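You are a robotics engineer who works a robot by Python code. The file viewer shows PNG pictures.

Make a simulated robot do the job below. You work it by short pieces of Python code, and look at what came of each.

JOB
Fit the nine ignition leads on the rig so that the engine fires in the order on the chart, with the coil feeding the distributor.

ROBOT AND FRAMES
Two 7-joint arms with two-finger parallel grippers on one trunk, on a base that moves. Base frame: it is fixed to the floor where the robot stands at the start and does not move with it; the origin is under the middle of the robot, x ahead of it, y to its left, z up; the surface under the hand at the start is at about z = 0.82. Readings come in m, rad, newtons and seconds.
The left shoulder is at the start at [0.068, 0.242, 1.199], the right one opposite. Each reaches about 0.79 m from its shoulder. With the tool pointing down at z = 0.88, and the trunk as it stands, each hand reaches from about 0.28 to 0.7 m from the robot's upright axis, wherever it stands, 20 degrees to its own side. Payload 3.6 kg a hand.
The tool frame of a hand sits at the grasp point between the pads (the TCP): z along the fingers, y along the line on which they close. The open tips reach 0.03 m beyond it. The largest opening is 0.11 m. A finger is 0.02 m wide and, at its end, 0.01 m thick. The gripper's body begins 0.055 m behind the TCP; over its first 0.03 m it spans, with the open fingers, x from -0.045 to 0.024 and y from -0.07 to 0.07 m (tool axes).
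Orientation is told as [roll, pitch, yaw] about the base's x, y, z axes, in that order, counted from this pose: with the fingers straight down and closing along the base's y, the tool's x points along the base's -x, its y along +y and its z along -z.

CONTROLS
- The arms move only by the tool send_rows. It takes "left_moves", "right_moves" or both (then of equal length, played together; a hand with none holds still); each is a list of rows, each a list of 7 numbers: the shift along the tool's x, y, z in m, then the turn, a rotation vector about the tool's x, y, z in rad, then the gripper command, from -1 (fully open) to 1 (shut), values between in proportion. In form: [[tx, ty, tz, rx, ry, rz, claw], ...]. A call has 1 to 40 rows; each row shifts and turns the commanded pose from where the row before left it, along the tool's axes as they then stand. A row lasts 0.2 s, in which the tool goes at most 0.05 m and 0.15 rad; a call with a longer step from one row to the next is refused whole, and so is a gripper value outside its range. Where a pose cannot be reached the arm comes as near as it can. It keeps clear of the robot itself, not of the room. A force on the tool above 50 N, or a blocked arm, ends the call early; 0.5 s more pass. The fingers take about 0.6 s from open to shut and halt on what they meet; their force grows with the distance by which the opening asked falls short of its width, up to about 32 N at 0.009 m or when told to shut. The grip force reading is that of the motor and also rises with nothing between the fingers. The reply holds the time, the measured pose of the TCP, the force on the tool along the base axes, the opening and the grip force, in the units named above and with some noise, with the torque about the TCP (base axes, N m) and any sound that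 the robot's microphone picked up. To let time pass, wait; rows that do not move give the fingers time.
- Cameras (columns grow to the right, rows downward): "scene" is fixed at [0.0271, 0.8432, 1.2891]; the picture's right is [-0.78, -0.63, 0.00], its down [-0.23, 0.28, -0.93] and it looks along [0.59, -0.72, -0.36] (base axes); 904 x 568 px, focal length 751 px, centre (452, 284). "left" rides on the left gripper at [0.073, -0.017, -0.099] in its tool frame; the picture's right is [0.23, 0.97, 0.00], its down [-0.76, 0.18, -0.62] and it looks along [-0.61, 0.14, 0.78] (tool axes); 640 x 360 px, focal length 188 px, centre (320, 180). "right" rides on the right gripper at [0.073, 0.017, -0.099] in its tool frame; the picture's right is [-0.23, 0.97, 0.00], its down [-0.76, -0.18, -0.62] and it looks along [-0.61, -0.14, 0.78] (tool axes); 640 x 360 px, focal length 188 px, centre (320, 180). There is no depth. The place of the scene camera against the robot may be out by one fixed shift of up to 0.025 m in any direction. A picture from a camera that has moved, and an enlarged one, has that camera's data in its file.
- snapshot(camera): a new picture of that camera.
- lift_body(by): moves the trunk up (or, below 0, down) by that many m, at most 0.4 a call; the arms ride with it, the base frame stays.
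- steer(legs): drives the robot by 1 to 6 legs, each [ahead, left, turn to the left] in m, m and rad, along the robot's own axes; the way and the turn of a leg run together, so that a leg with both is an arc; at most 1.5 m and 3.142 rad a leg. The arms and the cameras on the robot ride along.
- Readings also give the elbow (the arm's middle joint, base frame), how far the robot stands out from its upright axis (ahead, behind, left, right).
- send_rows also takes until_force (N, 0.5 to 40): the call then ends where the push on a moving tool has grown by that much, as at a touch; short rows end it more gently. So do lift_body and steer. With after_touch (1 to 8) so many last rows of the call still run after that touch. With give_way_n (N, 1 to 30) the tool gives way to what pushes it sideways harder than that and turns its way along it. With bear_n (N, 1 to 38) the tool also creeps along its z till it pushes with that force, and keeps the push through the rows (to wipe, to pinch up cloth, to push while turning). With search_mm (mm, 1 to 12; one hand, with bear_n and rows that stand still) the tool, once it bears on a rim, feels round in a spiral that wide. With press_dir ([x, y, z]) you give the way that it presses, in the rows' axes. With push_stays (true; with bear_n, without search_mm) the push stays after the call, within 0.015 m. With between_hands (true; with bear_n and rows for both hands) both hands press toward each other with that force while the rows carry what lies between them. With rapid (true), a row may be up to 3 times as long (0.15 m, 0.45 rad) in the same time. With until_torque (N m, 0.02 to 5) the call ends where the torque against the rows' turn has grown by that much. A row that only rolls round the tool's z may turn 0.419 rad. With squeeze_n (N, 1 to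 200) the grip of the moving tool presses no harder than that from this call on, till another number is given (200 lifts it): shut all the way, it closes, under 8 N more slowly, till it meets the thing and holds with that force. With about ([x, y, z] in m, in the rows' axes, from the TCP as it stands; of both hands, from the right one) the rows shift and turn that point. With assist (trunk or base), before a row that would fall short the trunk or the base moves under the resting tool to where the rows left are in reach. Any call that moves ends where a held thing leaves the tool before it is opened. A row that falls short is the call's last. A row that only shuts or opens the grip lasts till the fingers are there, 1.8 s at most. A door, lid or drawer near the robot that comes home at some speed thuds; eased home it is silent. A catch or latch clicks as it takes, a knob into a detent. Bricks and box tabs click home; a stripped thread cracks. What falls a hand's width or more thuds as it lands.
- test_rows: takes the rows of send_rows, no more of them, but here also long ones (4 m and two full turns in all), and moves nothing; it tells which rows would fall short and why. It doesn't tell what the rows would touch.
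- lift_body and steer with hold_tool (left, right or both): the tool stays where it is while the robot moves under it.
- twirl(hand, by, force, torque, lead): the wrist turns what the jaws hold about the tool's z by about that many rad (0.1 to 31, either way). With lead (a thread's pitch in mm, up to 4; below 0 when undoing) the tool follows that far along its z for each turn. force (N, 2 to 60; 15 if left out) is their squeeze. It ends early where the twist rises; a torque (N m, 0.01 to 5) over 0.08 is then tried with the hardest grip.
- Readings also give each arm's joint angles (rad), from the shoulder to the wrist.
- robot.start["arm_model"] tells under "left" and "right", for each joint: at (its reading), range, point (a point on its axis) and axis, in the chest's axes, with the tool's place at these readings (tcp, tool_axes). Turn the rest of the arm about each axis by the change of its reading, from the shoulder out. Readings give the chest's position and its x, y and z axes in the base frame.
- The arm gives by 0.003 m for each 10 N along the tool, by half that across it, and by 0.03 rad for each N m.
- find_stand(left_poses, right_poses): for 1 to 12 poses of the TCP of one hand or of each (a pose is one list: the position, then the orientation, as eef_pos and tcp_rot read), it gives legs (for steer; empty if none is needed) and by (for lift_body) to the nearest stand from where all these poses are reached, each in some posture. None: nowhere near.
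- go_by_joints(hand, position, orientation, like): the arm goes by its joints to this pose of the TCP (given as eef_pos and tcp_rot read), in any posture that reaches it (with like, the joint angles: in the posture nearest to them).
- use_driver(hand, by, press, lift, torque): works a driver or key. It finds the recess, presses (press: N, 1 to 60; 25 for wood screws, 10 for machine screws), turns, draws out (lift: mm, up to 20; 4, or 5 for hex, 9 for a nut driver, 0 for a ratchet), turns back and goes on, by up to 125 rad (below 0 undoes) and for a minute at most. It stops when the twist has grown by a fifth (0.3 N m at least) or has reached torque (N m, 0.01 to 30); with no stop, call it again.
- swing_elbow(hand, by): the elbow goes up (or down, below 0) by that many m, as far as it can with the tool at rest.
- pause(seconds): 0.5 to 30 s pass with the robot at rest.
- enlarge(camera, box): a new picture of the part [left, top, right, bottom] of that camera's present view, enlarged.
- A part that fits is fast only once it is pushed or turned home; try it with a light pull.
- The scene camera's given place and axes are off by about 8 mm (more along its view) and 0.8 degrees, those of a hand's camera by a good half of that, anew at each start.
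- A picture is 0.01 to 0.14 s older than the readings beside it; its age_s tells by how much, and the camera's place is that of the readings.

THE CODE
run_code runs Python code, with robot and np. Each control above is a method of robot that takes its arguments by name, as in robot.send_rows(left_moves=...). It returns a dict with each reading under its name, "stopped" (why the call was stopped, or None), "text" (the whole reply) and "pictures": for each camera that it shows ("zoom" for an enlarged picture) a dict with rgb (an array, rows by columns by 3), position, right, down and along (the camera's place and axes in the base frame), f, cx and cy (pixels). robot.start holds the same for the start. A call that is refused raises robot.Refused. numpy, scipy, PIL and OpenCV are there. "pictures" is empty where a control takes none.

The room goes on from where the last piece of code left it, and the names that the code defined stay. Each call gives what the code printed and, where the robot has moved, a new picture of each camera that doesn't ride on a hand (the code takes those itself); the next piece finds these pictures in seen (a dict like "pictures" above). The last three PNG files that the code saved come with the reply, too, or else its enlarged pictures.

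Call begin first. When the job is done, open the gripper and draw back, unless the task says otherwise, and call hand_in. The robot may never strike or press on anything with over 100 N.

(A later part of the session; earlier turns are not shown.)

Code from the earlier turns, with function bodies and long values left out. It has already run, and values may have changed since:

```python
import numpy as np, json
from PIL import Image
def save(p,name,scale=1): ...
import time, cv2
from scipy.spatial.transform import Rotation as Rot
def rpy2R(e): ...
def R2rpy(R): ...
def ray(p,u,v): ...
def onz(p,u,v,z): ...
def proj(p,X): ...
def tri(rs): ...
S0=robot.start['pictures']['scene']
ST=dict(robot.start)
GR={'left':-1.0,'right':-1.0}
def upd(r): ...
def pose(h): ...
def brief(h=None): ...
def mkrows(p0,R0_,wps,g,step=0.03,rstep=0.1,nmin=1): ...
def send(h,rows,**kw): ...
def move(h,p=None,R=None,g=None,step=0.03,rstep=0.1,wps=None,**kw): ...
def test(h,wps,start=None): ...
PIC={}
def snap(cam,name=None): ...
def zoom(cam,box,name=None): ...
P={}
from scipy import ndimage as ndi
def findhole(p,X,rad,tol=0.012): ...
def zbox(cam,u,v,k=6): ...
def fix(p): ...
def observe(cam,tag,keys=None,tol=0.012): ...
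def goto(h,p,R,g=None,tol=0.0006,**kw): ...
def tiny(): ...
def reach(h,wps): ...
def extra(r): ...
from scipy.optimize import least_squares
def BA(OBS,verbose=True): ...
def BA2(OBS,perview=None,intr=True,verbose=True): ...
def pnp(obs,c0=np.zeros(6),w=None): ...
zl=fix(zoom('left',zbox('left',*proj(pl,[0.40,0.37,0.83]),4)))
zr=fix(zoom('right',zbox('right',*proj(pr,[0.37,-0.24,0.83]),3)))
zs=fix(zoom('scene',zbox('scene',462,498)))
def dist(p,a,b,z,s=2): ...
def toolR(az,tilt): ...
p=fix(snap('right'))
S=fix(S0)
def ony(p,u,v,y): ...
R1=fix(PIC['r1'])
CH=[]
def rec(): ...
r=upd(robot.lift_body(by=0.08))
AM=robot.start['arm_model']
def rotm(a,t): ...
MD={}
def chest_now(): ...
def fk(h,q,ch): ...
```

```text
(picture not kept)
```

```python
def chest_at(x,y,th,s):
    ss=[-0.3,-0.2,-0.1,-0.069,0,0.079,0.161,0.25]; xs=[0.17,0.125,0.084,0.0728,0.05,0.0295,0.0147,0.006]; ps=[0.47,0.35,0.233,0.2015,0.1357,0.0777,0.0367,0.01]
    Rz=rotm([0,0,1],th); 
    return np.array([x,y,0])+Rz@np.array([np.interp(s,ss,xs),0,1.2015+s]),Rz@rotm([0,1,0],np.interp(s,ss,ps))
def ik(h,p,R,q0,ch,iters=60,null=0.3):
    m=MD[h]; lo,hi=m['lim'].T; q=np.clip(np.array(q0,float),lo+0.01,hi-0.01); mid=(lo+hi)/2; rg=(hi-lo)/2
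    for it in range(iters):
        pp,RR,pts,axs=fk(h,q,ch)
        e=np.r_[p-pp,0.2*Rot.from_matrix(R@RR.T).as_rotvec()]; n=np.linalg.norm(e)
        if n<3e-4 and it>0: return q,n
        J=np.vstack([np.cross(axs,pp-pts).T,0.2*axs.T])
        u=(q-mid)/rg
        Ji=J.T@np.linalg.inv(J@J.T+1e-4*np.eye(6))
        dq=Ji@(e*min(1,0.1/n))
        if it<iters-10 and n>2e-3: dq+=(np.eye(7)-Ji@J)@(-null*u**5)
        q=np.clip(q+dq*min(1,0.5/np.abs(dq).max()),lo+0.005,hi-0.005)
    return q,n
BOX={'table':((0.30,-0.79,0.78),(1.6,1.6,0.82)),'plate':((0.335,-0.15,0.8),(0.705,0.29,0.835)),'vl':((0.345,0.18,0.8),(0.70,0.27,0.915)),'vr':((0.345,-0.13,0.8),(0.70,-0.04,0.915)),
 'dist':((0.525,0.005,0.8),(0.655,0.135,0.97)),'coil':((0.405,0.04,0.8),(0.465,0.10,0.94)),
 'ch1':((0.645,-0.705,0.8),(0.86,-0.26,0.88)),'ch2':((0.68,-0.705,0.8),(0.85,-0.26,0.95)),'ch3':((0.72,-0.705,0.8),(0.83,-0.26,1.02)),'ch4':((0.76,-0.705,0.8),(0.82,-0.26,1.095)),'och':((1.07,-0.41,0.8),(1.29,0.07,1.1))}
def sdist(pts,skip=()):
    out={}
    for k,(a,b) in BOX.items():
        if k in skip: continue
        d=np.maximum(np.array(a)-pts,pts-np.array(b)); out[k]=np.linalg.norm(np.maximum(d,0),axis=1)+np.minimum(d.max(1),0)
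    return out
GP=np.array([[x,y,z] for x in(-0.045,0.024) for y in(-0.07,-0.035,0,0.035,0.07) for z in(-0.055,-0.085,-0.11)])
def spheres(h,q,ch):
    pp,RR,pts,_=fk(h,q,ch); sh,el,wr=pts[1],pts[3],pts[5]
    S_=[sh+(el-sh)*t for t in(0.3,0.6,1)]+[el+(wr-el)*t for t in(0.25,0.5,0.75,1)]+[pp-RR[:,2]*0.14]+[pp+RR@np.array([0.078,0,-0.104])]
    r=[0.07,0.07,0.08,0.065,0.06,0.055,0.06,0.048,0.028]
    return np.vstack([S_,pp+GP@RR.T]),np.r_[r,np.zeros(len(GP))]
def clear(h,q,ch,arm_only=False):
    S_,r=spheres(h,q,ch)
    if arm_only: S_,r=S_[:7],r[:7]
    d={k:(v-r).min() for k,v in sdist(S_).items()}; k=min(d,key=d.get); return round(float(d[k]),3),k
def margin(h,q):
    lo,hi=MD[h]['lim'].T; m=np.minimum(q-lo,hi-q); m[3]=min(hi[3]-q[3],q[3]-0.2); return m.min()
rng=np.random.default_rng(0)
def iks(h,p,R,ch,n=24):
    lo,hi=MD[h]['lim'].T; out=[]
    for i in range(n):
        q0=np.r_[rng.uniform(0.8,2.4),rng.uniform(0,1.6),rng.uniform(-2.2,-0.8),rng.uniform(0.6,2.0),rng.uniform(-2.6,2.6,3)]
        q,e=ik(h,np.array(p,float),R,q0,ch)
        if e<1e-3: out.append((round(float(margin(h,q)),2),clear(h,q,ch,True),q))
    out.sort(key=lambda t:-min(t[0],t[1][0]*10)); return out
def insR(az,al=np.pi/4):
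    """tool z points down and toward azimuth az, camera on the low side"""
    return toolR(az+np.pi,-al)
print(R2rpy(insR(0)))
t0=time.time()
D=np.radians
for nm,h,p_,R_,stands in [
 ('d_term','left',(0.91,0.16,0.85),toolR(D(90),D(45)),[(0.11,-0.1,D(-50),0),(0.11,-0.1,D(-50),-0.08),(0.11,-0.05,D(-70),-0.05)]),
 ('c_term','left',(0.845,0.30,0.85),toolR(D(90),D(45)),[(0.11,0.0,D(-40),0),(0.11,0.0,D(-50),-0.08)]),
 ('b_term','left',(0.79,0.50,0.85),toolR(D(90),D(45)),[(0.11,0.15,D(0),-0.05),(0.11,0.15,D(-30),0)]),
 ('a_boot','left',(0.88,0.39,0.85),toolR(D(0),D(45)),[(0.11,0.15,D(0),-0.05),(0.11,0.15,D(-30),0)]),
 ('a_term','left',(0.42,0.39,0.85),toolR(D(180),D(45)),[(0.11,0.15,D(0),-0.05),(0.11,0.0,D(0),0)]),
 ('t8','left',(0.625,0.07,1.0),insR(0),[(0.11,0.0,D(0),0),(0,0,0,0)]),
 ]:
    for s in stands:
        o=iks(h,p_,R_,chest_at(*s),12); print(nm,np.round(s,2),len(o),o[0] if o else None)
print(time.time()-t0); tiny()
```

```text
[ 0.     -0.7854 -0.    ]
d_term [ 0.11 -0.1  -0.87  0.  ] 0 None
d_term [ 0.11 -0.1  -0.87 -0.08] 11 (0.65, (0.036, 'dist'), array([ 1.5434,  1.3161, -1.8074,  0.8487,  1.713 , -1.8581, -0.4609]))
d_term [ 0.11 -0.05 -1.22 -0.05] 10 (0.63, (0.083, 'dist'), array([ 0.281 ,  1.6157, -1.1024,  0.8317, -1.9833,  1.4671,  1.7186]))
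c_term [ 0.11  0.   -0.7   0.  ] 8 (0.66, (0.071, 'dist'), array([ 1.3213,  1.0875, -1.8072,  0.8647,  1.6585, -1.7417, -0.3623]))
c_term [ 0.11  0.   -0.87 -0.08] 8 (0.95, (0.074, 'dist'), array([ 1.2016,  1.6084, -1.4845,  1.3012,  1.6921, -1.9075, -0.2661]))
b_term [ 0.11  0.15  0.   -0.05] 0 None
b_term [ 0.11  0.15 -0.52  0.  ] 9 (0.88, (0.089, 'vl'), array([ 1.2517,  1.0663, -1.616 ,  1.0774,  1.5368, -1.8865, -0.2554]))
a_boot [ 0.11  0.15  0.   -0.05] 10 (0.62, (0.086, 'vl'), array([ 1.3861,  0.3812, -1.3649,  0.8167,  1.0188, -0.8179, -2.2448]))
a_boot [ 0.11  0.15 -0.52  0.  ] 11 (1.14, (0.086, 'vl'), array([ 0.8755,  1.2116, -1.1557,  1.3362,  0.7792, -0.7239, -1.7907]))
a_term [ 0.11  0.15  0.   -0.05] 8 (0.24, (0.079, 'vl'), array([ 1.4989,  0.8898, -1.7917,  1.9121,  2.6186, -2.0213,  1.6728]))
a_term [0.11 0.   0.   0.  ] 6 (0.35, (0.079, 'vl'), array([ 1.3839,  1.0885, -1.8413,  1.6169,  2.5083, -2.1061,  1.2345]))
t8 [0.11 0.   0.   0.  ] 10 (0.46, (0.069, 'vl'), array([ 1.128 ,  0.4048, -1.1709,  2.0512,  1.1097, -2.1689,  2.0011]))
t8 [0 0 0 0] 8 (0.78, (0.108, 'dist'), array([ 1.5249,  0.3803, -1.5322,  1.6021,  1.1025, -1.5588,  1.7937]))
4.499901533126831
at 85 s; pictures: z.png
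```

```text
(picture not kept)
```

```python
from scipy.spatial import ConvexHull
PROF={'T':[[(0,0.002),(0.003,0.00375),(0.0155,0.00375)],[(0.0155,0.008),(0.0395,0.008),(0.0465,0.0047)]],
      'B':[[(0,0.0062),(0.002,0.0079),(0.040,0.0079)],[(0.040,0.0122),(0.073,0.0122),(0.080,0.0045)]]}
def basis(a):
    a=a/np.linalg.norm(a); t=np.array([0,0,1.]) if abs(a[2])<0.9 else np.array([1.,0,0]); e1=np.cross(a,t); e1/=np.linalg.norm(e1); return a,e1,np.cross(a,e1)
def outline(p,kind,tip,a,smax=1,step=4,prof=None):
    """a points from the back to the tip. returns local coords (s,c1,c2), normals"""
    a,e1,e2=basis(a); th=np.linspace(0,2*np.pi,48,endpoint=False); hulls=[]
    for part in (prof or PROF[kind]):
        L=np.vstack([np.c_[np.full(48,s),r*np.cos(th),r*np.sin(th)] for s,r in part])
        uv=proj(p,tip-L[:,:1]*a+L[:,1:2]*e1+L[:,2:]*e2); H=ConvexHull(uv); hulls.append((L,uv,H))
    Ls=[];Ns=[]
    for j,(L,uv,H) in enumerate(hulls):
        v=H.vertices; acc=0
        for i in range(len(v)):
            A,B=v[i],v[(i+1)%len(v)]; d=uv[B]-uv[A]; ln=np.linalg.norm(d); n=np.array([d[1],-d[0]])/ln
            while acc<ln:
                t=acc/ln; x=uv[A]+t*d; l=L[A]+t*(L[B]-L[A]); acc+=step
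                eq=hulls[1-j][2].equations
                if (eq[:,:2]@x+eq[:,2]).max()<2.5 or l[0]>smax: continue
                if l[0]>(prof or PROF[kind])[1][-1][0]-0.0005: continue
                Ls.append(l);Ns.append(n)
            acc-=ln
    return np.array(Ls),np.array(Ns)
def L2W(L,tip,a,e1,e2): return tip-L[:,:1]*a+L[:,1:2]*e1+L[:,2:]*e2
def fitconn(pics,kind,tip,a,smax=1,prior=None,rng_mm=(3,2,1,0.6,0.4),verbose=True):
    tip=np.array(tip,float); a=np.array(a,float); a/=np.linalg.norm(a)
    ims=[]
    for p in pics:
        im=np.sqrt(np.asarray(p['rgb']).astype(np.float32)/255); ims.append(cv2.GaussianBlur(im,(0,0),1.0))
    for rg in rng_mm:
        a,e1,e2=basis(a); data=[]
        for p,im in zip(pics,ims):
            L,N=outline(p,kind,tip,a,smax); uv=proj(p,L2W(L,tip,a,e1,e2))
            sc=p['f']/((tip-p['position'])@p['along'])/1000; W=max(3,int(rg*sc)); ts=np.arange(-W-1,W+1.01,0.5)
            q=uv[:,None]+ts[None,:,None]*N[:,None]
            v=np.stack([ndi.map_coordinates(im[...,c],[q[...,1]-0.5,q[...,0]-0.5],order=1,mode='nearest') for c in range(3)],-1)
            dv=v[:,4:]-v[:,:-4]; lum=dv.mean(-1,keepdims=True)
            g=np.sqrt((lum[...,0]**2)*1.0+((dv-lum)**2).sum(-1)*3); tt=ts[2:-2]
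            k=(g*np.exp(-0.5*(tt/W)**2)).argmax(1); gs=g[np.arange(len(k)),k]
            ok=(gs>0.012)&(uv[:,0]>2)&(uv[:,1]>2)&(uv[:,0]<im.shape[1]-2)&(uv[:,1]<im.shape[0]-2)
            data.append((p,L[ok],N[ok],(uv+tt[k][:,None]*N)[ok],sc,np.minimum(1,gs[ok]/0.05)))
        def un(x):
            Rm=Rot.from_rotvec(x[3]*e1+x[4]*e2).as_matrix(); c=tip-0.025*a
            return c+x[:3]+0.025*(Rm@a),Rm@a,Rm@e1,Rm@e2
        def res(x,pr=True):
            t_,a_,f1,f2=un(x); out=[((proj(p,L2W(L,t_,a_,f1,f2))-tg)*N).sum(1)/sc*w for p,L,N,tg,sc,w in data]
            out=np.concatenate(out)
            if pr: out=np.r_[out,x[:3]*20,x[3:]*1.0]
            if pr and prior is not None: out=np.r_[out,np.repeat(prior(t_,a_),10)]
            return out
        s=least_squares(res,np.zeros(5),loss='cauchy',f_scale=max(0.1,rg/4),x_scale=[.001]*3+[.03]*2)
        tip,a,_,_=un(s.x)
    rr=res(s.x,False)
    if verbose: print(kind,'tip',tip,'axis',a.round(3),'n',len(rr),'inl',round((np.abs(rr)<0.2).mean(),2),'med',np.median(np.abs(rr)).round(3))
    return tip,a
def ontable(kind,w=1.0):
    z0=0.82+(0.008 if kind=='T' else 0.0123)
    return lambda t,a: np.array([(t[2]-z0)*1000*0.1*w,a[2]*10*w])
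def draw(p,items=(),pts=(),scale=1):
    im=np.array(p['rgb']).astype(np.uint8).copy()
    if scale!=1: im=cv2.resize(im,None,fx=scale,fy=scale,interpolation=cv2.INTER_CUBIC)
    for kind,tip,a in items:
        L,N=outline(p,kind,np.array(tip),np.array(a),step=5); uv=proj(p,L2W(L,np.array(tip),*basis(np.array(a,float))))*scale
        for u,v in uv: cv2.circle(im,(int(u),int(v)),1,(0,255,255),-1)
    for X_ in pts:
        u,v=proj(p,X_)*scale; cv2.drawMarker(im,(int(u),int(v)),(255,0,255),cv2.MARKER_CROSS,9)
    return im
def show(ims,name='a.png',cols=2):
    h=max(i.shape[0] for i in ims); w=max(i.shape[1] for i in ims)
    ims=[np.pad(i,((0,h-i.shape[0]),(0,w-i.shape[1]),(0,0))) for i in ims]
    while len(ims)%cols and len(ims)>1: ims.append(np.zeros_like(ims[0]))
    Image.fromarray(np.vstack([np.hstack(ims[i:i+cols]) for i in range(0,len(ims),cols)])).save(name)
f1=fitconn([zl],'T',[0.378,0.392,0.828],[-1,0,0],prior=ontable('T'))
f2=fitconn([zs],'T',[0.378,0.392,0.828],[-1,0,0],prior=ontable('T'))
f3=fitconn([zr],'B',[0.345,-0.216,0.8325],[0,1,0],prior=ontable('B'))
f4=fitconn([zr],'T',[0.39,-0.188,0.828],[0,1,0],prior=ontable('T'))
show([draw(zl,[('T',*f1)]),draw(zr,[('B',*f3),('T',*f4)])]); show([draw(zs,[('T',*f2)])],'b.png')
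```

```text
T tip [0.3771 0.3906 0.8286] axis [-1.    -0.007 -0.002] n 114 inl 0.64 med 0.138
T tip [0.3773 0.392  0.8287] axis [-1.    -0.012 -0.005] n 147 inl 0.49 med 0.206
B tip [ 0.3445 -0.2153  0.8331] axis [-0.001  1.    -0.006] n 147 inl 0.9 med 0.153
T tip [ 0.3891 -0.1892  0.8309] axis [ 0.002  1.    -0.   ] n 70 inl 0.59 med 0.163
at 85 s; pictures: a.png, b.png
```

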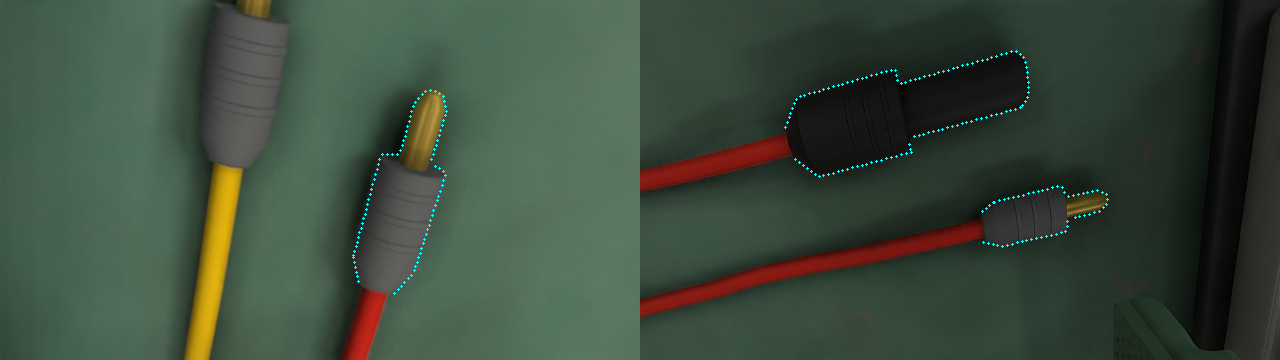

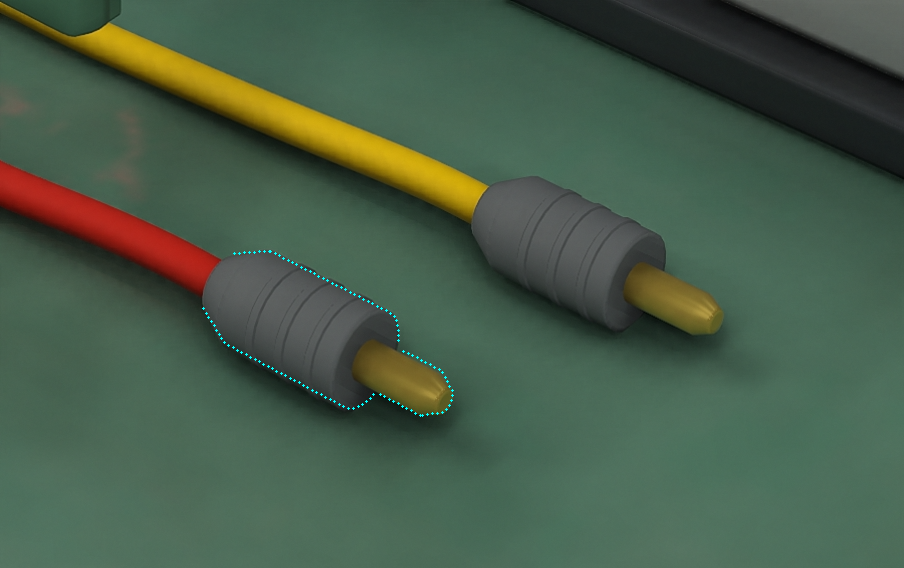

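```python
def mkprof(kind,v):
    rt,ch,rp,lp,rb,lc,lt,re=v
    return [[(0,rt),(ch,rp),(lp,rp)],[(lp,rb),(lc,rb),(lt,re)]]
def edgescore(pics_fits,kind,prof):
    tot=0
    for p,im,tip,a in pics_fits:
        L,N=outline(p,kind,tip,a,step=2,prof=prof); uv=proj(p,L2W(L,tip,*basis(a)))
        s=lambda q: np.stack([ndi.map_coordinates(im[...,c],[q[:,1]-0.5,q[:,0]-0.5],order=1,mode='nearest') for c in range(3)],-1)
        dv=s(uv+N)-s(uv-N); lum=dv.mean(-1,keepdims=True); tot+=np.sqrt(lum[:,0]**2+3*((dv-lum)**2).sum(-1)).mean()
    return tot
prep=lambda p: cv2.GaussianBlur(np.sqrt(np.asarray(p['rgb']).astype(np.float32)/255),(0,0),1.0)
PV={'T':[0.002,0.003,0.00375,0.0155,0.008,0.0395,0.0465,0.0047],'B':[0.0062,0.002,0.0079,0.04,0.0122,0.073,0.08,0.0045]}
for kind,pf in [('T',[(zs,f2),(zl,f1)]),('B',[(zr,f3)])]:
    v=np.array(PV[kind]); fits=[f for _,f in pf]
    for rep in range(3):
        data=[(p,prep(p),*f) for (p,_),f in zip(pf,fits)]
        for i in range(8):
            ds=np.arange(-8,8.1)*0.0001
            sc=[edgescore(data,kind,mkprof(kind,v+d*np.eye(8)[i])) for d in ds]; v[i]+=ds[int(np.argmax(sc))]
        PROF[kind]=mkprof(kind,v)
        fits=[fitconn([p],kind,*f,prior=ontable(kind,5),rng_mm=(1,0.6,0.4),verbose=rep==2) for (p,_),f in zip(pf,fits)]
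    print(kind,v*1000); PV[kind]=v
S=fix(snap('scene'))
CON={}; ims=[]
for nm,kind,tipuv,az in [('aB','B',(146,352),0),('bT','T',(90,432),90),('cT','T',(211,357),90),('dT','T',(265,312),90),('y1','T',(253,381),0),('bB','B',(426,294),-90)]:
    z0=0.828 if kind=='T' else 0.8323; tip=onz(S,*tipuv,z0); a=np.array([np.cos(D(az)),np.sin(D(az)),0])
    q=fix(zoom('scene',zbox('scene',*proj(S,tip-0.03*a))))
    CON[nm]=fitconn([q],kind,tip,a,prior=ontable(kind,5),rng_mm=(4,3,2,1,0.6)); ims.append(draw(q,[(kind,*CON[nm])])[134:434,232:672])
show(ims,cols=3)
```

```text
T tip [0.3779 0.3916 0.828 ] axis [-1.    -0.002 -0.   ] n 149 inl 0.95 med 0.054
T tip [0.3772 0.3906 0.828 ] axis [-1.    -0.003 -0.   ] n 112 inl 0.96 med 0.01
T [ 2.2   2.9   3.45 15.7   8.4  39.5  45.6   5.  ]
B tip [ 0.3446 -0.2152  0.8323] axis [-0.002  1.     0.   ] n 147 inl 0.99 med 0.001
B [ 6.5  3.   7.9 40.  12.4 73.9 79.8  4.6]
B tip [0.9168 0.3983 0.8323] axis [ 0.998  0.006 -0.064] n 159 inl 0.86 med 0.028
T tip [0.7874 0.5417 0.828 ] axis [ 0.008  1.    -0.   ] n 142 inl 0.97 med 0.009
T tip [0.8419 0.3484 0.828 ] axis [ 0.027  1.    -0.   ] n 106 inl 0.91 med 0.032
T tip [0.9088 0.2075 0.828 ] axis [ 0.026  1.    -0.   ] n 89 inl 0.88 med 0.096
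T tip [0.7474 0.351  0.828 ] axis [ 1.    0.01 -0.  ] n 97 inl 0.86 med 0.068
B tip [ 0.7622 -0.0013  0.8323] axis [-0.046 -0.999 -0.   ] n 113 inl 0.91 med 0.089
at 85 s; pictures: a.png
```

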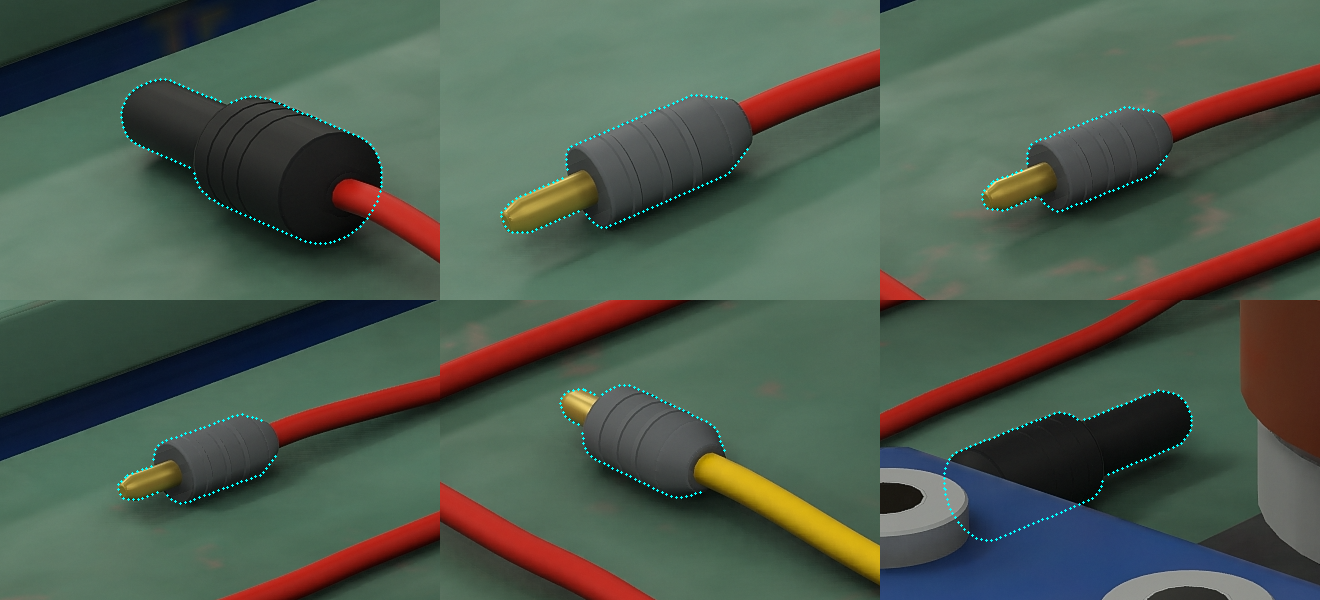

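```python
def ontable(kind,w=1.0):
    z0=0.82+(0.0085 if kind=='T' else 0.0125)
    return lambda t,a: np.array([(t[2]-z0)*1000*0.1*w,a[2]*10*w])
AL=np.pi/4
GS={'T':0.0305,'B':0.058}   # grasp centre, measured from the tip
def pickpose(kind,tip,a,al=AL,gap=0.001):
    az=np.arctan2(a[1],a[0]); R=toolR(az,np.pi/2-al); ah=np.array([np.cos(az),np.sin(az),0])
    corner=np.array(tip)-GS[kind]*ah; corner[2]=0.82+gap
    return corner-R@np.array([-0.01,0,0.03]),R
def nominal_inhand(kind,al=AL):
    tip=np.array([0,0,0.82+(0.0085 if kind=='T' else 0.0125)]); p,R=pickpose(kind,tip,np.array([1.,0,0]),al)
    return R.T@(tip-p),R.T@np.array([1.,0,0])
def inspose(ih,X,az,h=0.0):
    """tool pose with the held tip at X+h, axis straight down, tool pointing to azimuth az"""
    t,a=ih; R=insR(az,np.arctan2(a[0],a[2])); v=R@a; rv=np.cross(v,[0,0,-1.]); 
    R=Rot.from_rotvec(rv/max(1e-9,np.linalg.norm(rv))*np.arcsin(min(1,np.linalg.norm(rv)))).as_matrix()@R
    return np.array(X)+[0,0,h]-R@t,R
def simpath(h,q,wps,ch,verbose=False):
    p,R,_,_=fk(h,q,ch); mm=9;cl=(9,'');err=0
    for w in wps:
        p1,R1=w[:2]; ch1=w[2] if len(w)>2 else ch
        rv=Rot.from_matrix(R.T@R1).as_rotvec(); n=int(max(1,np.linalg.norm(p1-p)/0.03,np.linalg.norm(rv)/0.12,np.linalg.norm(ch1[0]-ch[0])/0.02))
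        cv=Rot.from_matrix(ch[1].T@ch1[1]).as_rotvec()
        for i in range(1,n+1):
            t=i/n; c=(ch[0]+t*(ch1[0]-ch[0]),ch[1]@Rot.from_rotvec(cv*t).as_matrix())
            q,e=ik(h,p+t*(np.array(p1)-p),R@Rot.from_rotvec(rv*t).as_matrix(),q,c,iters=25,null=0.1)
            err=max(err,e); mm=min(mm,margin(h,q)); cl=min(cl,clear(h,q,c,True))
        p,R,ch=np.array(p1),R1,ch1
        if verbose: print('   ',q.round(2),round(err,4),round(mm,2),cl)
    return q,round(float(err),4),round(float(mm),2),cl
print(nominal_inhand('T'),nominal_inhand('B'))
pp,Rp=pickpose('B',*CON['aB']); ih=nominal_inhand('B')
for st,st2 in [((0.11,0.15,D(-30),-0.03),(0.0,0.0,D(0),-0.03)),((0.11,0.15,D(-15),-0.03),(0.0,0.0,D(0),-0.03))]:
  ch=chest_at(*st); ch2=chest_at(*st2)
  wps=[(pp+[0,0,0.1],Rp),(np.array([0.75,0.36,1.02]),insR(D(170))),(np.array([0.62,0.33,1.05]),insR(D(90))),(np.array([0.52,0.30,1.05]),insR(D(30)),ch2),inspose(ih,P['w1'],D(20),0.02),inspose(ih,P['w1'],D(20),-0.04)]
  seen_=[]
  for m,c,q in iks('left',pp,Rp,ch,16):
    key=(np.sign(q[5]),np.sign(q[6]))
    if key in seen_: continue
    seen_.append(key); print(np.round(st,2),q.round(2),m,c); simpath('left',q,wps,ch,True)
tiny()
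```

```text
(array([0.0169, 0.    , 0.0463]), array([0.7071, 0.    , 0.7071])) (array([0.0391, 0.    , 0.0629]), array([0.7071, 0.    , 0.7071]))
[ 0.11  0.15 -0.52 -0.03] [ 1.16  1.41 -1.52  1.61  0.72 -0.77 -1.54] 0.9 (0.085, 'vl')
    [ 1.31  1.53 -1.4   1.76  1.05 -0.98 -1.75] 0.0 0.75 (0.103, 'vl')
    [ 2.21  0.63 -2.56  0.68  2.86 -2.84 -1.77] 0.2326 0.0 (0.103, 'vl')
    [ 2.53  0.96 -2.49  2.12  2.74 -2.54 -2.26] 0.2326 0.0 (0.103, 'vl')
    [ 1.13  0.75 -0.75  2.17  2.07 -2.86 -3.  ] 0.2326 0.0 (0.103, 'vl')
    [ 1.53  0.87 -1.53  2.51  1.99 -2.84 -3.  ] 0.2326 0.0 (0.103, 'vl')
    [ 1.62  0.83 -1.94  2.51  1.44 -2.47 -3.  ] 0.2326 0.0 (0.099, 'vl')
[ 0.11  0.15 -0.52 -0.03] [ 1.4   1.4  -1.79  1.61 -2.82  0.75  1.27] 0.04 (0.085, 'vl')
    [ 1.55  1.53 -1.65  1.76 -2.61  0.98  0.88] 0.0001 0.12 (0.103, 'vl')
    [ 2.04  0.76 -2.56  0.7  -2.06  2.86 -1.26] 0.0085 0.0 (0.103, 'vl')
    [ 2.56  0.93 -2.55  2.12 -2.36  2.46 -1.1 ] 0.0085 0.0 (0.103, 'vl')
    [ 2.39  0.87 -2.3   2.2  -2.63  1.63 -1.72] 0.0085 0.0 (0.103, 'vl')
    [ 2.39  0.63 -2.35  2.51 -2.84  1.87 -1.27] 0.0865 0.0 (0.103, 'vl')
    [ 2.34  0.28 -2.56  2.51 -2.86  1.67 -0.79] 0.0865 0.0 (0.103, 'vl')
[ 0.11  0.15 -0.52 -0.03] [ 0.47  0.24  0.68  1.61  2.85  1.45 -0.6 ] 0.01 (-0.01, 'table')
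    [ 0.56  0.36  0.62  1.76  2.71  1.83 -0.68] 0.0 0.06 (-0.004, 'table')
    [ 2.04  0.76 -2.56  0.7  -2.06  2.86 -1.26] 0.6915 0.0 (-0.004, 'table')
    [ 2.56  0.93 -2.55  2.12 -2.36  2.46 -1.1 ] 0.6915 0.0 (-0.004, 'table')
    [ 2.39  0.87 -2.3   2.2  -2.63  1.63 -1.72] 0.6915 0.0 (-0.004, 'table')
    [ 2.39  0.63 -2.35  2.51 -2.84  1.87 -1.27] 0.6915 0.0 (-0.004, 'table')
    [ 2.34  0.28 -2.56  2.51 -2.86  1.67 -0.79] 0.6915 0.0 (-0.004, 'table')
[ 0.11  0.15 -0.52 -0.03] [ 0.88 -0.07  1.2   1.61  0.24 -1.44  2.78] 0.22 (-0.055, 'vl')
    [ 1.17 -0.1   1.26  1.76  0.1  -1.68  2.74] 0.0001 0.24 (-0.035, 'vl')
    [ 1.96  0.29  2.23  0.73 -1.57 -2.62  3.  ] 0.1424 0.0 (-0.035, 'vl')
    [ 0.93 -0.4   0.49  2.12 -0.85 -2.39  1.53] 0.1424 0.0 (-0.042, 'coil')
    [ 0.78 -0.37  0.2   2.2   0.13 -2.31  0.71] 0.1424 0.0 (-0.047, 'coil')
    [ 0.21 -0.37 -0.3   2.51  0.23 -2.53  0.91] 0.1424 0.0 (-0.047, 'coil')
    [ 0.02 -0.11 -0.33  2.51  0.23 -2.25  1.05] 0.1424 0.0 (-0.047, 'coil')
[ 0.11  0.15 -0.26 -0.03] [ 1.23  0.97 -1.4   1.39  0.84 -0.88 -1.8 ] 1.12 (0.085, 'vl')
    [ 1.39  1.06 -1.36  1.55  1.08 -1.11 -1.86] 0.0 0.97 (0.103, 'vl')
    [ 1.74  0.59 -1.17  0.57  2.86 -2.86 -0.35] 0.2612 -0.11 (0.103, 'vl')
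    [ 2.96  2.56  1.91  0.04  1.89 -1.48 -3.  ] 1.0363 -0.16 (-0.071, 'table')
    [ 2.96  2.56  2.1   0.04  1.84 -1.21 -3.  ] 1.1016 -0.16 (-0.071, 'table')
    [ 2.96  2.56  2.56  0.04  2.86 -2.86 -2.19] 1.1016 -0.16 (-0.071, 'table')
    [ 2.96  2.56  2.56  0.04  2.86 -2.86 -2.09] 1.1016 -0.16 (-0.071, 'table')
[ 0.11  0.15 -0.26 -0.03] [ 1.64  0.93 -2.06  1.39 -2.68  0.7   1.26] 0.18 (0.085, 'vl')
    [ 1.87  1.03 -2.04  1.55 -2.5   0.88  0.98] 0.0001 0.24 (0.103, 'vl')
    [ 1.81  0.13 -2.56  0.05 -2.02  2.86 -1.94] 0.0739 -0.15 (0.103, 'vl')
    [ 2.32  0.55 -2.29  1.85 -2.25  2.36 -1.15] 0.1529 -0.15 (0.103, 'vl')
    [ 2.41  0.85 -2.32  2.2  -2.61  1.6  -1.7 ] 0.1529 -0.15 (0.103, 'vl')
    [ 2.39  0.63 -2.35  2.51 -2.84  1.87 -1.27] 0.1529 -0.15 (0.103, 'vl')
    [ 2.34  0.28 -2.56  2.51 -2.86  1.67 -0.79] 0.1529 -0.15 (0.103, 'vl')
[ 0.11  0.15 -0.26 -0.03] [ 0.66  0.19  0.27  1.39  2.83  1.33 -0.42] 0.03 (0.014, 'table')
    [ 0.78  0.24  0.23  1.55  2.71  1.69 -0.52] 0.0 0.07 (0.02, 'table')
    [-1.15 -0.4  -2.56  0.04 -2.86  2.86 -3.  ] 1.1881 -0.16 (-0.074, 'vl')
    [-1.15 -0.4  -2.56  0.04 -2.86  2.86 -3.  ] 1.1881 -0.16 (-0.074, 'vl')
    [-1.15 -0.4  -2.51  0.04 -2.57 -1.87 -1.  ] 1.2551 -0.16 (-0.074, 'vl')
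    [ 2.38  0.63 -2.35  2.51 -2.84  1.88 -1.28] 1.2551 -0.16 (-0.074, 'vl')
    [ 2.34  0.28 -2.56  2.51 -2.86  1.67 -0.79] 1.2551 -0.16 (-0.074, 'vl')
[ 0.11  0.15 -0.26 -0.03] [ 0.91 -0.2   0.88  1.39  0.1  -1.28  2.9 ] 0.1 (-0.042, 'vl')
    [ 1.12 -0.28  0.95  1.55  0.01 -1.53  2.9 ] 0.0001 0.1 (-0.025, 'vl')
    [ 1.86  0.13  2.56  0.3  -1.49 -2.86  3.  ] 0.2368 0.0 (-0.025, 'vl')
    [ 2.58 -0.4   2.56  1.93 -2.86 -1.03  2.16] 0.2368 0.0 (-0.025, 'vl')
    [ 2.92 -0.4   2.56  2.36 -2.86  0.28  0.31] 0.2368 0.0 (-0.025, 'vl')
    [ 2.35 -0.4   2.56  2.51 -2.86  1.8   0.98] 0.4409 0.0 (-0.025, 'vl')
    [ 2.23 -0.4   2.56  2.51 -2.86  1.58  0.63] 0.4409 0.0 (-0.025, 'vl')
at 85 s; pictures: z.png
```

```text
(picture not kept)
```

```python
def vrot(a,t):
    K=np.array([[0,-a[2],a[1]],[a[2],0,-a[0]],[-a[1],a[0],0]]); t=np.asarray(t)[:,None,None]
    return np.eye(3)+np.sin(t)*K+(1-np.cos(t))*(K@K)
def sp1(a,u,v):
    u=u-np.outer(u@a,a); v=v-np.outer(v@a,a); return np.arctan2(np.cross(u,v)@a,(u*v).sum(1))
def dec3(Rs,a1,a2,a3):
    n=len(Rs); v=Rs@a3; c=a1@a2; u=np.tile(a3,(n,1))
    al=(c*(a2@a3)-v@a1)/(c*c-1); be=(c*(v@a1)-a2@a3)/(c*c-1); cr=np.cross(a1,a2)
    g2=(1-al**2-be**2-2*al*be*c)/(cr@cr); ok=g2>=0; g=np.sqrt(np.maximum(g2,0)); out=[]
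    for sg in(1,-1):
        z=al[:,None]*a1+be[:,None]*a2+sg*g[:,None]*cr
        t2=sp1(a2,u,z); t1=sp1(a1,z,v); R3=np.transpose(vrot(a1,t1)@vrot(a2,t2),(0,2,1))@Rs
        e=basis(a3)[1]; t3=sp1(a3,np.tile(e,(n,1)),R3@e); out.append(np.c_[t1,t2,t3])
    return out,ok
def ikall(h,p,R,ch,nsw=48):
    m=MD[h]; ax=m['ax']; pt=m['pt']; lo,hi=m['lim'].T
    pc=ch[1].T@(np.array(p)-ch[0]); Rr=ch[1].T@R@m['T'].T
    w=pc+Rr@(pt[5]-m['tcp'])-pt[1]; d=np.linalg.norm(w)
    q4=np.linspace(0.2,hi[3],60); vs=vrot(ax[3],q4-m['at'][3])@(pt[5]-pt[3])+pt[3]-pt[1]; ds=np.linalg.norm(vs,axis=1)
    if d>ds[0] or d<ds[-1]: return np.zeros((0,7)),np.zeros((0,3))
    t4=np.interp(-d,-ds,q4); R4=rotm(ax[3],t4-m['at'][3]); v=R4@(pt[5]-pt[3])+pt[3]-pt[1]
    wn=w/d; vn=v/np.linalg.norm(v); cr=np.cross(vn,wn); Rref=rotm(cr/np.linalg.norm(cr),np.arctan2(np.linalg.norm(cr),vn@wn))
    R123=vrot(wn,np.linspace(0,2*np.pi,nsw,endpoint=False))@Rref
    el=(pt[1]+R123@(pt[3]-pt[1]))@ch[1].T+ch[0]
    sh,ok1=dec3(R123,*ax[:3]); wr,ok2=dec3(np.transpose(R123@R4,(0,2,1))@Rr,*ax[4:])
    Q=[];E=[]
    for a in sh:
        for b in wr:
            q=np.c_[a,np.full(nsw,t4-m['at'][3]),b]+m['at']; mid=(lo+hi)/2; q=(q-mid+np.pi)%(2*np.pi)-np.pi+mid
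            ok=ok1&ok2&(q>lo).all(1)&(q<hi).all(1); Q.append(q[ok]);E.append(el[ok])
    return np.vstack(Q),np.vstack(E)
EXTRA={}
def rate(h,p,R,ch,q6sign=None,nsw=48):
    Q,E=ikall(h,p,R,ch,nsw)
    if q6sign is not None and len(Q): k=np.sign(Q[:,5])==q6sign; Q,E=Q[k],E[k]
    if not len(Q): return None
    lo,hi=MD[h]['lim'].T; M=np.minimum(Q-lo,hi-Q); M[:,3]=np.minimum((hi[3]-Q[:,3])*1.5,Q[:,3]-0.2); M[:,5]=np.minimum(M[:,5],np.abs(Q[:,5])); mg=M.min(1)
    sh=ch[0]+ch[1]@MD[h]['pt'][1]; wr=np.array(p)-0.19*R[:,2]
    pts=np.stack([sh+(E-sh)*0.6,E]+[E+(wr-E)*t for t in(0.33,0.66)],1); r=np.array([0.07,0.08,0.065,0.06])
    cl=np.min([ (v.reshape(len(Q),4)-r).min(1) for v in sdist(pts.reshape(-1,3)).values()],0)
    # distance from own torso
    allp=np.concatenate([pts[:,1:],np.tile(wr,(len(Q),1,1)),np.tile(np.array(p)-0.08*R[:,2],(len(Q),1,1))],1)
    tors=(np.linalg.norm(allp[...,:2]-ch[0][:2],axis=2)-0.24).min(1)
    sc=np.minimum(np.minimum(mg,0.8),np.minimum(cl*8,tors*10))+0.1*np.minimum(mg,1)+1.0*np.minimum(cl,0.15)-0.6*(Q[:,2]>-0.3)
    i=sc.argmax(); return round(float(sc[i]),2),Q[i],round(float(mg[i]),2),round(float(cl[i]),3),E[i]
def stands(h,poses,xs=(-0.2,-0.1,0,0.05,0.11),ys=None,ths=(0,),ss=(0,),q6sign=None,top=4):
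    out=[]
    for x in xs:
      for y in (ys if ys is not None else np.arange(-0.5,0.31,0.1)):
        for th in ths:
          for s in ss:
            ch=chest_at(x,y,D(th),s); rs=[]
            for p,R in poses:
                r=rate(h,p,R,ch,q6sign,24)
                if r is None: break
                rs.append(r)
            else: out.append((min(r[0] for r in rs),(x,round(float(y),2),th,s),rs))
    out.sort(key=lambda t:-t[0])
    for o in out[:top]: print(o[0],o[1],*[(r[1].round(1),r[2],r[3]) for r in o[2]])
    return out
Q,E=ikall('left',pp,Rp,chest_at(0.11,0.15,D(-30),-0.03)); print(len(Q),max(np.linalg.norm(fk('left',q,chest_at(0.11,0.15,D(-30),-0.03))[0]-pp) for q in Q))
t0=time.time()
stands('left',[(pp,Rp)],ths=(0,-20,-40),ss=(0,-0.05),q6sign=-1)
for az in(-90,-45,0): 
    print(az); stands('left',[inspose(ih,P['w1'],D(az),-0.04)],ths=(0,-20,-40),ss=(0,),q6sign=-1)
print('both');stands('left',[(pp,Rp),inspose(ih,P['w1'],D(-90),-0.04)],ths=(0,-20,-40),ss=(0,-0.05),q6sign=-1)
print(time.time()-t0); tiny()
```

```text
68 0.00011669113101090339
1.05 (0.11, 0.3, -40, 0) (array([ 1.1,  1.3, -1.5,  1.7,  0.7, -1.1, -1.2]), 1.06, 0.155)
1.04 (0.05, 0.3, -40, 0) (array([ 1. ,  1.2, -1.3,  1.4,  0.7, -0.9, -1.5]), 0.92, 0.147)
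1.04 (0.05, 0.3, -40, -0.05) (array([ 1.2,  1.3, -1.4,  1.5,  0.9, -1. , -1.4]), 1.01, 0.142)
1.04 (0.11, 0.3, -40, -0.05) (array([ 1.4,  1.4, -1.7,  1.8,  0.8, -1.1, -1.2]), 0.87, 0.149)
-90
1.05 (-0.2, 0.3, -20, 0) (array([ 1. ,  0.6, -0.8,  1.5,  1.8, -1.4, -0.3]), 1.03, 0.159)
1.05 (-0.2, 0.3, -40, 0) (array([ 0.4,  1.2, -0.3,  1.9,  1.9, -1.1, -0.3]), 0.98, 0.184)
1.05 (-0.1, 0.2, 0, 0) (array([ 1. ,  0.6, -1. ,  1.7,  1.9, -1.4, -0.3]), 0.95, 0.161)
1.04 (-0.2, 0.2, -20, 0) (array([ 0.8,  0.8, -0.5,  1.6,  2. , -1.5, -0.4]), 0.88, 0.165)
-45
1.05 (-0.2, -0.1, 0, 0) (array([ 0.7,  0.9, -0.4,  1.5,  1.8, -1.3, -0.2]), 1.11, 0.169)
1.05 (-0.2, -0.0, 0, 0) (array([ 0.7,  0.6, -0.4,  1.7,  1.5, -1.5,  0. ]), 1.04, 0.161)
1.05 (-0.2, 0.1, 0, 0) (array([ 0.9,  0.7, -0.9,  1.7,  1.3, -1.2,  0.3]), 1.07, 0.177)
1.04 (-0.2, 0.2, 0, 0) (array([ 1.3,  0.5, -1.4,  1.7,  1.2, -1. ,  0.7]), 0.93, 0.189)
0
1.05 (-0.2, -0.2, 0, 0) (array([ 0.6,  1.1, -0.5,  1.7,  1.1, -1.1,  0.8]), 1.08, 0.198)
1.05 (-0.2, 0.1, 0, 0) (array([ 1.3,  0.6, -1.4,  1.9,  0.9, -1.6,  1.8]), 0.98, 0.167)
1.04 (-0.2, -0.4, 0, 0) (array([ 0.8,  1.2, -0.6,  1.1,  1.7, -0.9, -0.1]), 0.87, 0.203)
1.04 (-0.2, -0.1, 0, 0) (array([ 0.5,  0.7, -0.3,  1.9,  0.9, -1.5,  0.9]), 0.93, 0.172)
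both
0.38 (0.05, -0.1, -40, -0.05) (array([ 1.2,  1.5, -2.2,  0.5, -2.5, -0.6,  2.1]), 0.3, 0.072) (array([ 0.4,  2.4, -2.1,  2. , -2.4, -1.3, -2.8]), 0.21, 0.203)
0.36 (0.11, -0.1, -20, 0) (array([ 1.2,  1.2, -1.6,  0.7,  2.4, -0.3,  2.7]), 0.33, 0.094) (array([ 0.2,  2.2, -1.5,  2.2, -2.7, -0.9, -2.7]), 0.19, 0.221)
0.35 (0.11, -0.1, 0, -0.05) (array([ 1.5,  0.6, -2. ,  0.5,  2.5, -0.5,  2.8]), 0.24, 0.08) (array([ 2.1,  2. , -2. ,  2.3,  2.6, -1.5, -0.9]), 0.28, 0.162)
0.34 (0.11, -0.0, -40, 0) (array([-0.7,  1.8, -0.6,  1.3, -1. , -0.4,  0.6]), 0.42, 0.123) (array([-0.1,  2.1, -1.8,  2.4, -1.9, -1.1,  2.8]), 0.17, 0.21)
2.371115207672119
at 85 s; pictures: z.png
```

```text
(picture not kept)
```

```python
def base(): return np.array(ST['robot x, y, heading'])
def lift_now(): return -0.315-ST['trunk travel left (down, up)'][0]
def drive(x,y,th,order='tr',**kw):
    b=base(); d=np.array([x,y])-b[:2]; dt=D(th)-b[2]; legs=[]
    def tl(h): return [float(np.cos(h)*d[0]+np.sin(h)*d[1]),float(-np.sin(h)*d[0]+np.cos(h)*d[1]),0.0]
    T=[tl(b[2] if order=='tr' else D(th))] if np.linalg.norm(d)>0.005 else []
    Rl=[[0.0,0.0,float(dt)]] if abs(dt)>0.02 else []
    legs=T+Rl if order=='tr' else Rl+T
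    if legs:
        r=upd(robot.steer(legs=legs,**kw)); extra(r); print('base',base(),r['stopped'])
def lift_to(s,**kw):
    by=s-lift_now()
    if abs(by)>0.004: r=upd(robot.lift_body(by=float(by),**kw)); extra(r); print('lift',round(lift_now(),3),r['stopped'])
def gj(h,p,R,q=None,q6sign=None):
    if q is None:
        r=rate(h,p,R,chest_now(),q6sign); q=r[1]; print('gj target',r[0],q.round(2),r[2:4])
    r=upd(robot.go_by_joints(hand=h,position=[float(x) for x in p],orientation=[float(x) for x in R2rpy(R)],like=[float(x) for x in q])); extra(r)
    if r['stopped']: print('STOPPED',r['stopped'])
    return r
def jpath(h,q1,q0=None,ch=None,n=8,ih=None):
    q0=np.array(ST[h+'_joint angles']) if q0 is None else q0; ch=ch or chest_now()
    for t in np.linspace(0,1,n+1):
        q=q0+t*(q1-q0); p_,R_,_,_=fk(h,q,ch)
        print('  ',p_.round(3),'z',R_[:,2].round(2),clear(h,q,ch),*(() if ih is None else ('tip',(p_+R_@ih[0]).round(3),(R_@ih[1]).round(2))))
print(onz(p,1090/2,470/2,0.0),onz(p,1270/2,440/2,0.0))
ch=chest_at(0.05,0.2,D(-30),-0.02); print(rate('left',pp,Rp,ch,-1))
lift_to(-0.02); brief()
drive(0.05,0.2,-30); brief()
pre=pp+[0,0,0.08]-0.04*Rp[:,2]
r_=rate('left',pre,Rp,chest_now(),-1); print(r_); jpath('left',r_[1])
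tiny()
```

```text
[-2.5463 -0.1434  0.    ] [-3.0561 -0.6693  0.    ]
(1.02, array([ 0.9672,  1.1212, -1.1147,  1.2998,  0.8367, -0.8522, -1.8291]), 0.85, 0.136, array([0.479 , 0.5427, 1.0787]))
lift -0.02 None
left t 87.9 p [0.4222 0.4185 1.1273] rpy [-0.003  0.003 -0.004] F [-0.1, -0.2, -0.2] w 0.1102 gf 0.1 q [2.135, 1.307, -1.616, 1.824, 2.693, -2.414, 1.463] stop None
right t 87.9 p [ 0.3807 -0.4208  1.1307] rpy [ 0.    -0.001  0.001] F [0.6, 0.7, 0.2] w 0.1099 gf 0.1 q [1.6, 1.389, -0.949, 1.965, -2.602, 2.775, 2.539] stop None
base [ 0.0507  0.2006 -0.539 ] None
left t 91.2 p [0.6299 0.3417 1.1268] rpy [ 0.002 -0.001 -0.545] F [0.0, -0.3, -0.5] w 0.1102 gf 0.1 q [2.136, 1.309, -1.614, 1.829, 2.686, -2.412, 1.463] stop None
right t 91.2 p [ 0.163  -0.3556  1.1293] rpy [ 0.001 -0.004 -0.543] F [-0.1, -0.1, -0.5] w 0.1099 gf 0.1 q [1.588, 1.391, -0.939, 1.972, -2.595, 2.763, 2.553] stop None
(1.05, array([ 0.6148,  1.2191, -0.452 ,  1.6518,  1.0268, -1.2847, -1.8764]), 1.13, 0.184, array([0.4559, 0.5773, 1.0837]))
   [0.63  0.342 1.126] z [ 0.  0. -1.] (0.245, 'dist')
   [0.655 0.332 1.104] z [ 0.07 -0.03 -1.  ] (0.223, 'dist')
   [0.681 0.325 1.081] z [ 0.15 -0.05 -0.99] (0.203, 'dist')
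   [0.708 0.322 1.058] z [ 0.24 -0.07 -0.97] (0.185, 'vl')
   [0.734 0.324 1.035] z [ 0.33 -0.09 -0.94] (0.151, 'vl')
   [0.759 0.333 1.013] z [ 0.43 -0.08 -0.9 ] (0.127, 'vl')
   [0.782 0.348 0.992] z [ 0.53 -0.07 -0.85] (0.121, 'vl')
   [0.801 0.37  0.974] z [ 0.62 -0.04 -0.78] (0.109, 'vl')
   [0.816 0.398 0.958] z [ 0.71  0.   -0.71] (0.089, 'vl')
at 91 s; pictures: scene, z.png
```

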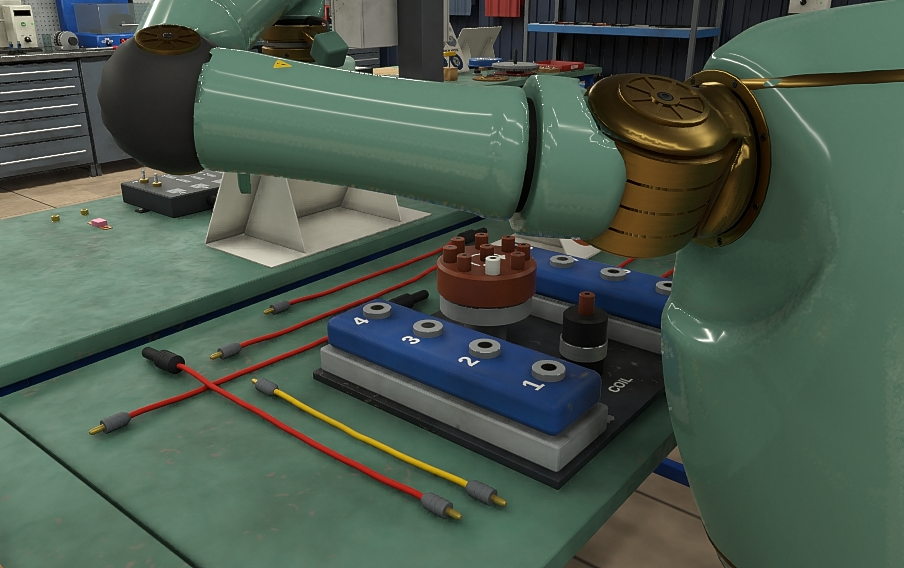

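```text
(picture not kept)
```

```python
def gcmd(w): return float(np.clip(1-2*w/0.11,-1,1))
def grip(h,w,n=1,**kw):
    GR[h]=gcmd(w); r=upd(robot.send_rows(**{h+'_moves':[[0,0,0,0,0,0,GR[h]]]*n},**kw)); extra(r); return r
def settle(t=0.5): return upd(robot.pause(seconds=t))
gj('left',pre,Rp,r_[1]); grip('left',0.044); settle(); brief('left')
def lookconn(h,kind,tip,a,k=None,show_=True,prior='table',**kw):
    p=fix(snap(h)); c=np.array(tip)-(0.022 if kind=='T' else 0.04)*np.array(a)
    dist_=np.linalg.norm(c-p['position'])
    if k is None: k=float(np.clip(360/(p['f']*(0.075 if kind=='T' else 0.11)/dist_),1,6))
    q=fix(zoom(h,zbox(h,*proj(p,c),k)))
    f=fitconn([q],kind,tip,a,prior=ontable(kind,3) if prior=='table' else prior,**kw)
    if show_: show([draw(p,[(kind,*f)]),draw(q,[(kind,*f)])])
    return f
CON['aB']=lookconn('left','B',*CON['aB'],rng_mm=(5,3,2,1,0.6))
```

```text
left t 96.7 p [0.8163 0.3964 0.9568] rpy [-0.005  0.79  -3.138] F [-0.1, 0.0, -0.8] w 0.044 gf 0.0 q [0.618, 1.21, -0.457, 1.648, 1.014, -1.286, -1.873] stop None
B tip [0.9252 0.3965 0.8323] axis [ 1.     0.019 -0.   ] n 147 inl 0.84 med 0.072
at 97 s; pictures: scene, a.png
```

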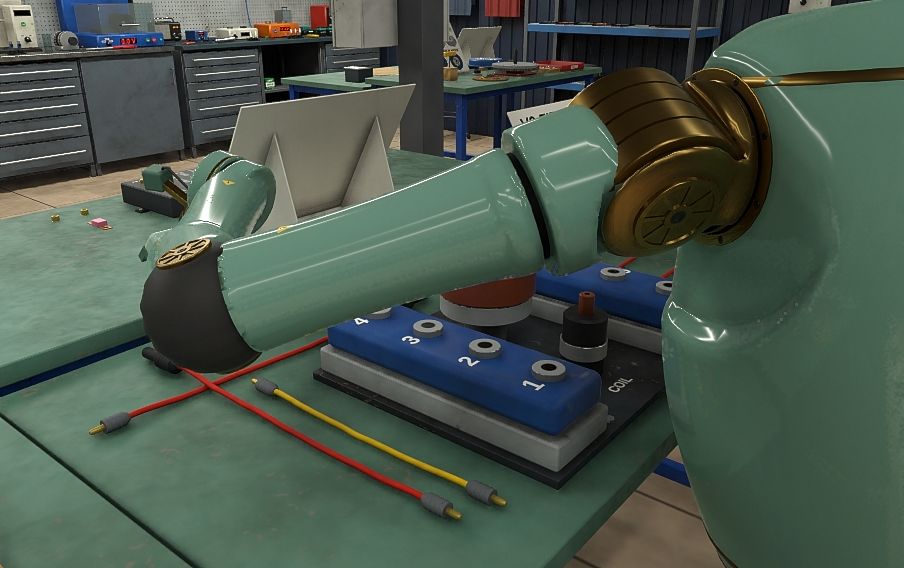

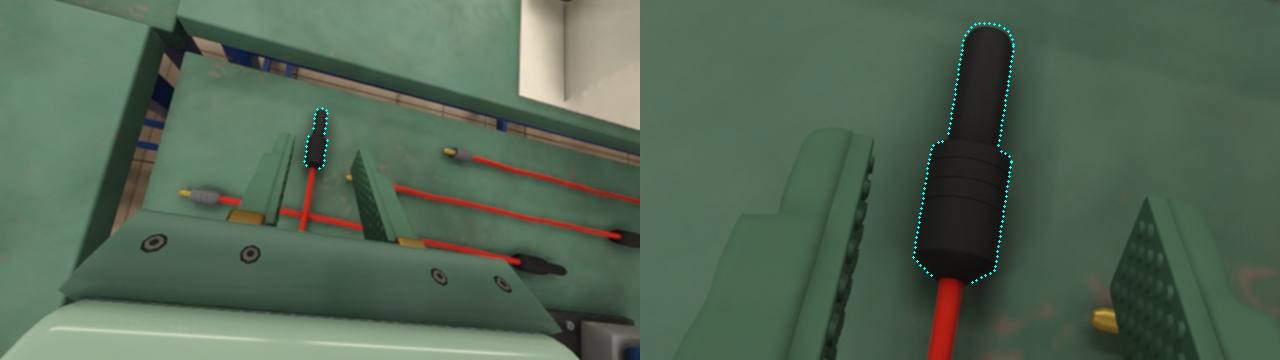

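```python
def toolpic(p):
    """picture with camera pose expressed in the tool frame (fixed mount)"""
    h=p['cam']; raw=p.get('raw',p); q=dict(raw); q['position']=MOUNT[h][0]; q['right'],q['down'],q['along']=MOUNT[h][1].T; q.pop('fixed',None)
    return fix(q)
MOUNT={}
for h in('left','right'):
    A=[];B=[]
    for i in range(6):
        r=robot.snapshot(camera=h); pz=r['pictures'][h]; settle(); pt_,Rt=pose(h)
        A.append(Rt.T@(np.array(pz['position'])-pt_)); B.append(Rt.T@np.array([pz['right'],pz['down'],pz['along']]).T)
    U,_,Vt=np.linalg.svd(np.mean(B,0)); MOUNT[h]=(np.mean(A,0),U@Vt); print(h,MOUNT[h],np.std(A,0))
print(r.keys())
def padlines(q,w,scale=1,im=None):
    im=draw(q,scale=scale) if im is None else im
    for sg in(1,-1):
        pts=np.array([[0.01,sg*w/2,-0.02],[0.01,sg*w/2,0.03],[-0.01,sg*w/2,0.03],[-0.01,sg*w/2,-0.02]]); uv=proj(q,pts)*scale
        cv2.polylines(im,[uv.astype(np.int32)],False,(255,255,0),1)
    return im
q=toolpic(zoom('left',[250,115,410,205])); show([padlines(q,ST['left_width'],2)])
q=toolpic(zoom('right',[200,110,460,256])); show([padlines(q,ST['right_width'],2)],'b.png')
```

```text
left (array([ 0.0752, -0.018 , -0.099 ]), array([[ 0.2284, -0.7608, -0.6074],
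       [ 0.9736,  0.1787,  0.1422],
       [ 0.0003, -0.6239,  0.7815]])) [0. 0. 0.]
right (array([ 0.0738,  0.017 , -0.0983]), array([[-0.2235, -0.7623, -0.6074],
       [ 0.9747, -0.1721, -0.1427],
       [ 0.0042, -0.624 ,  0.7814]])) [0. 0. 0.]
dict_keys(['stopped', 'text', 'taken', 'pictures'])
at 103 s; pictures: scene, a.png, b.png
```

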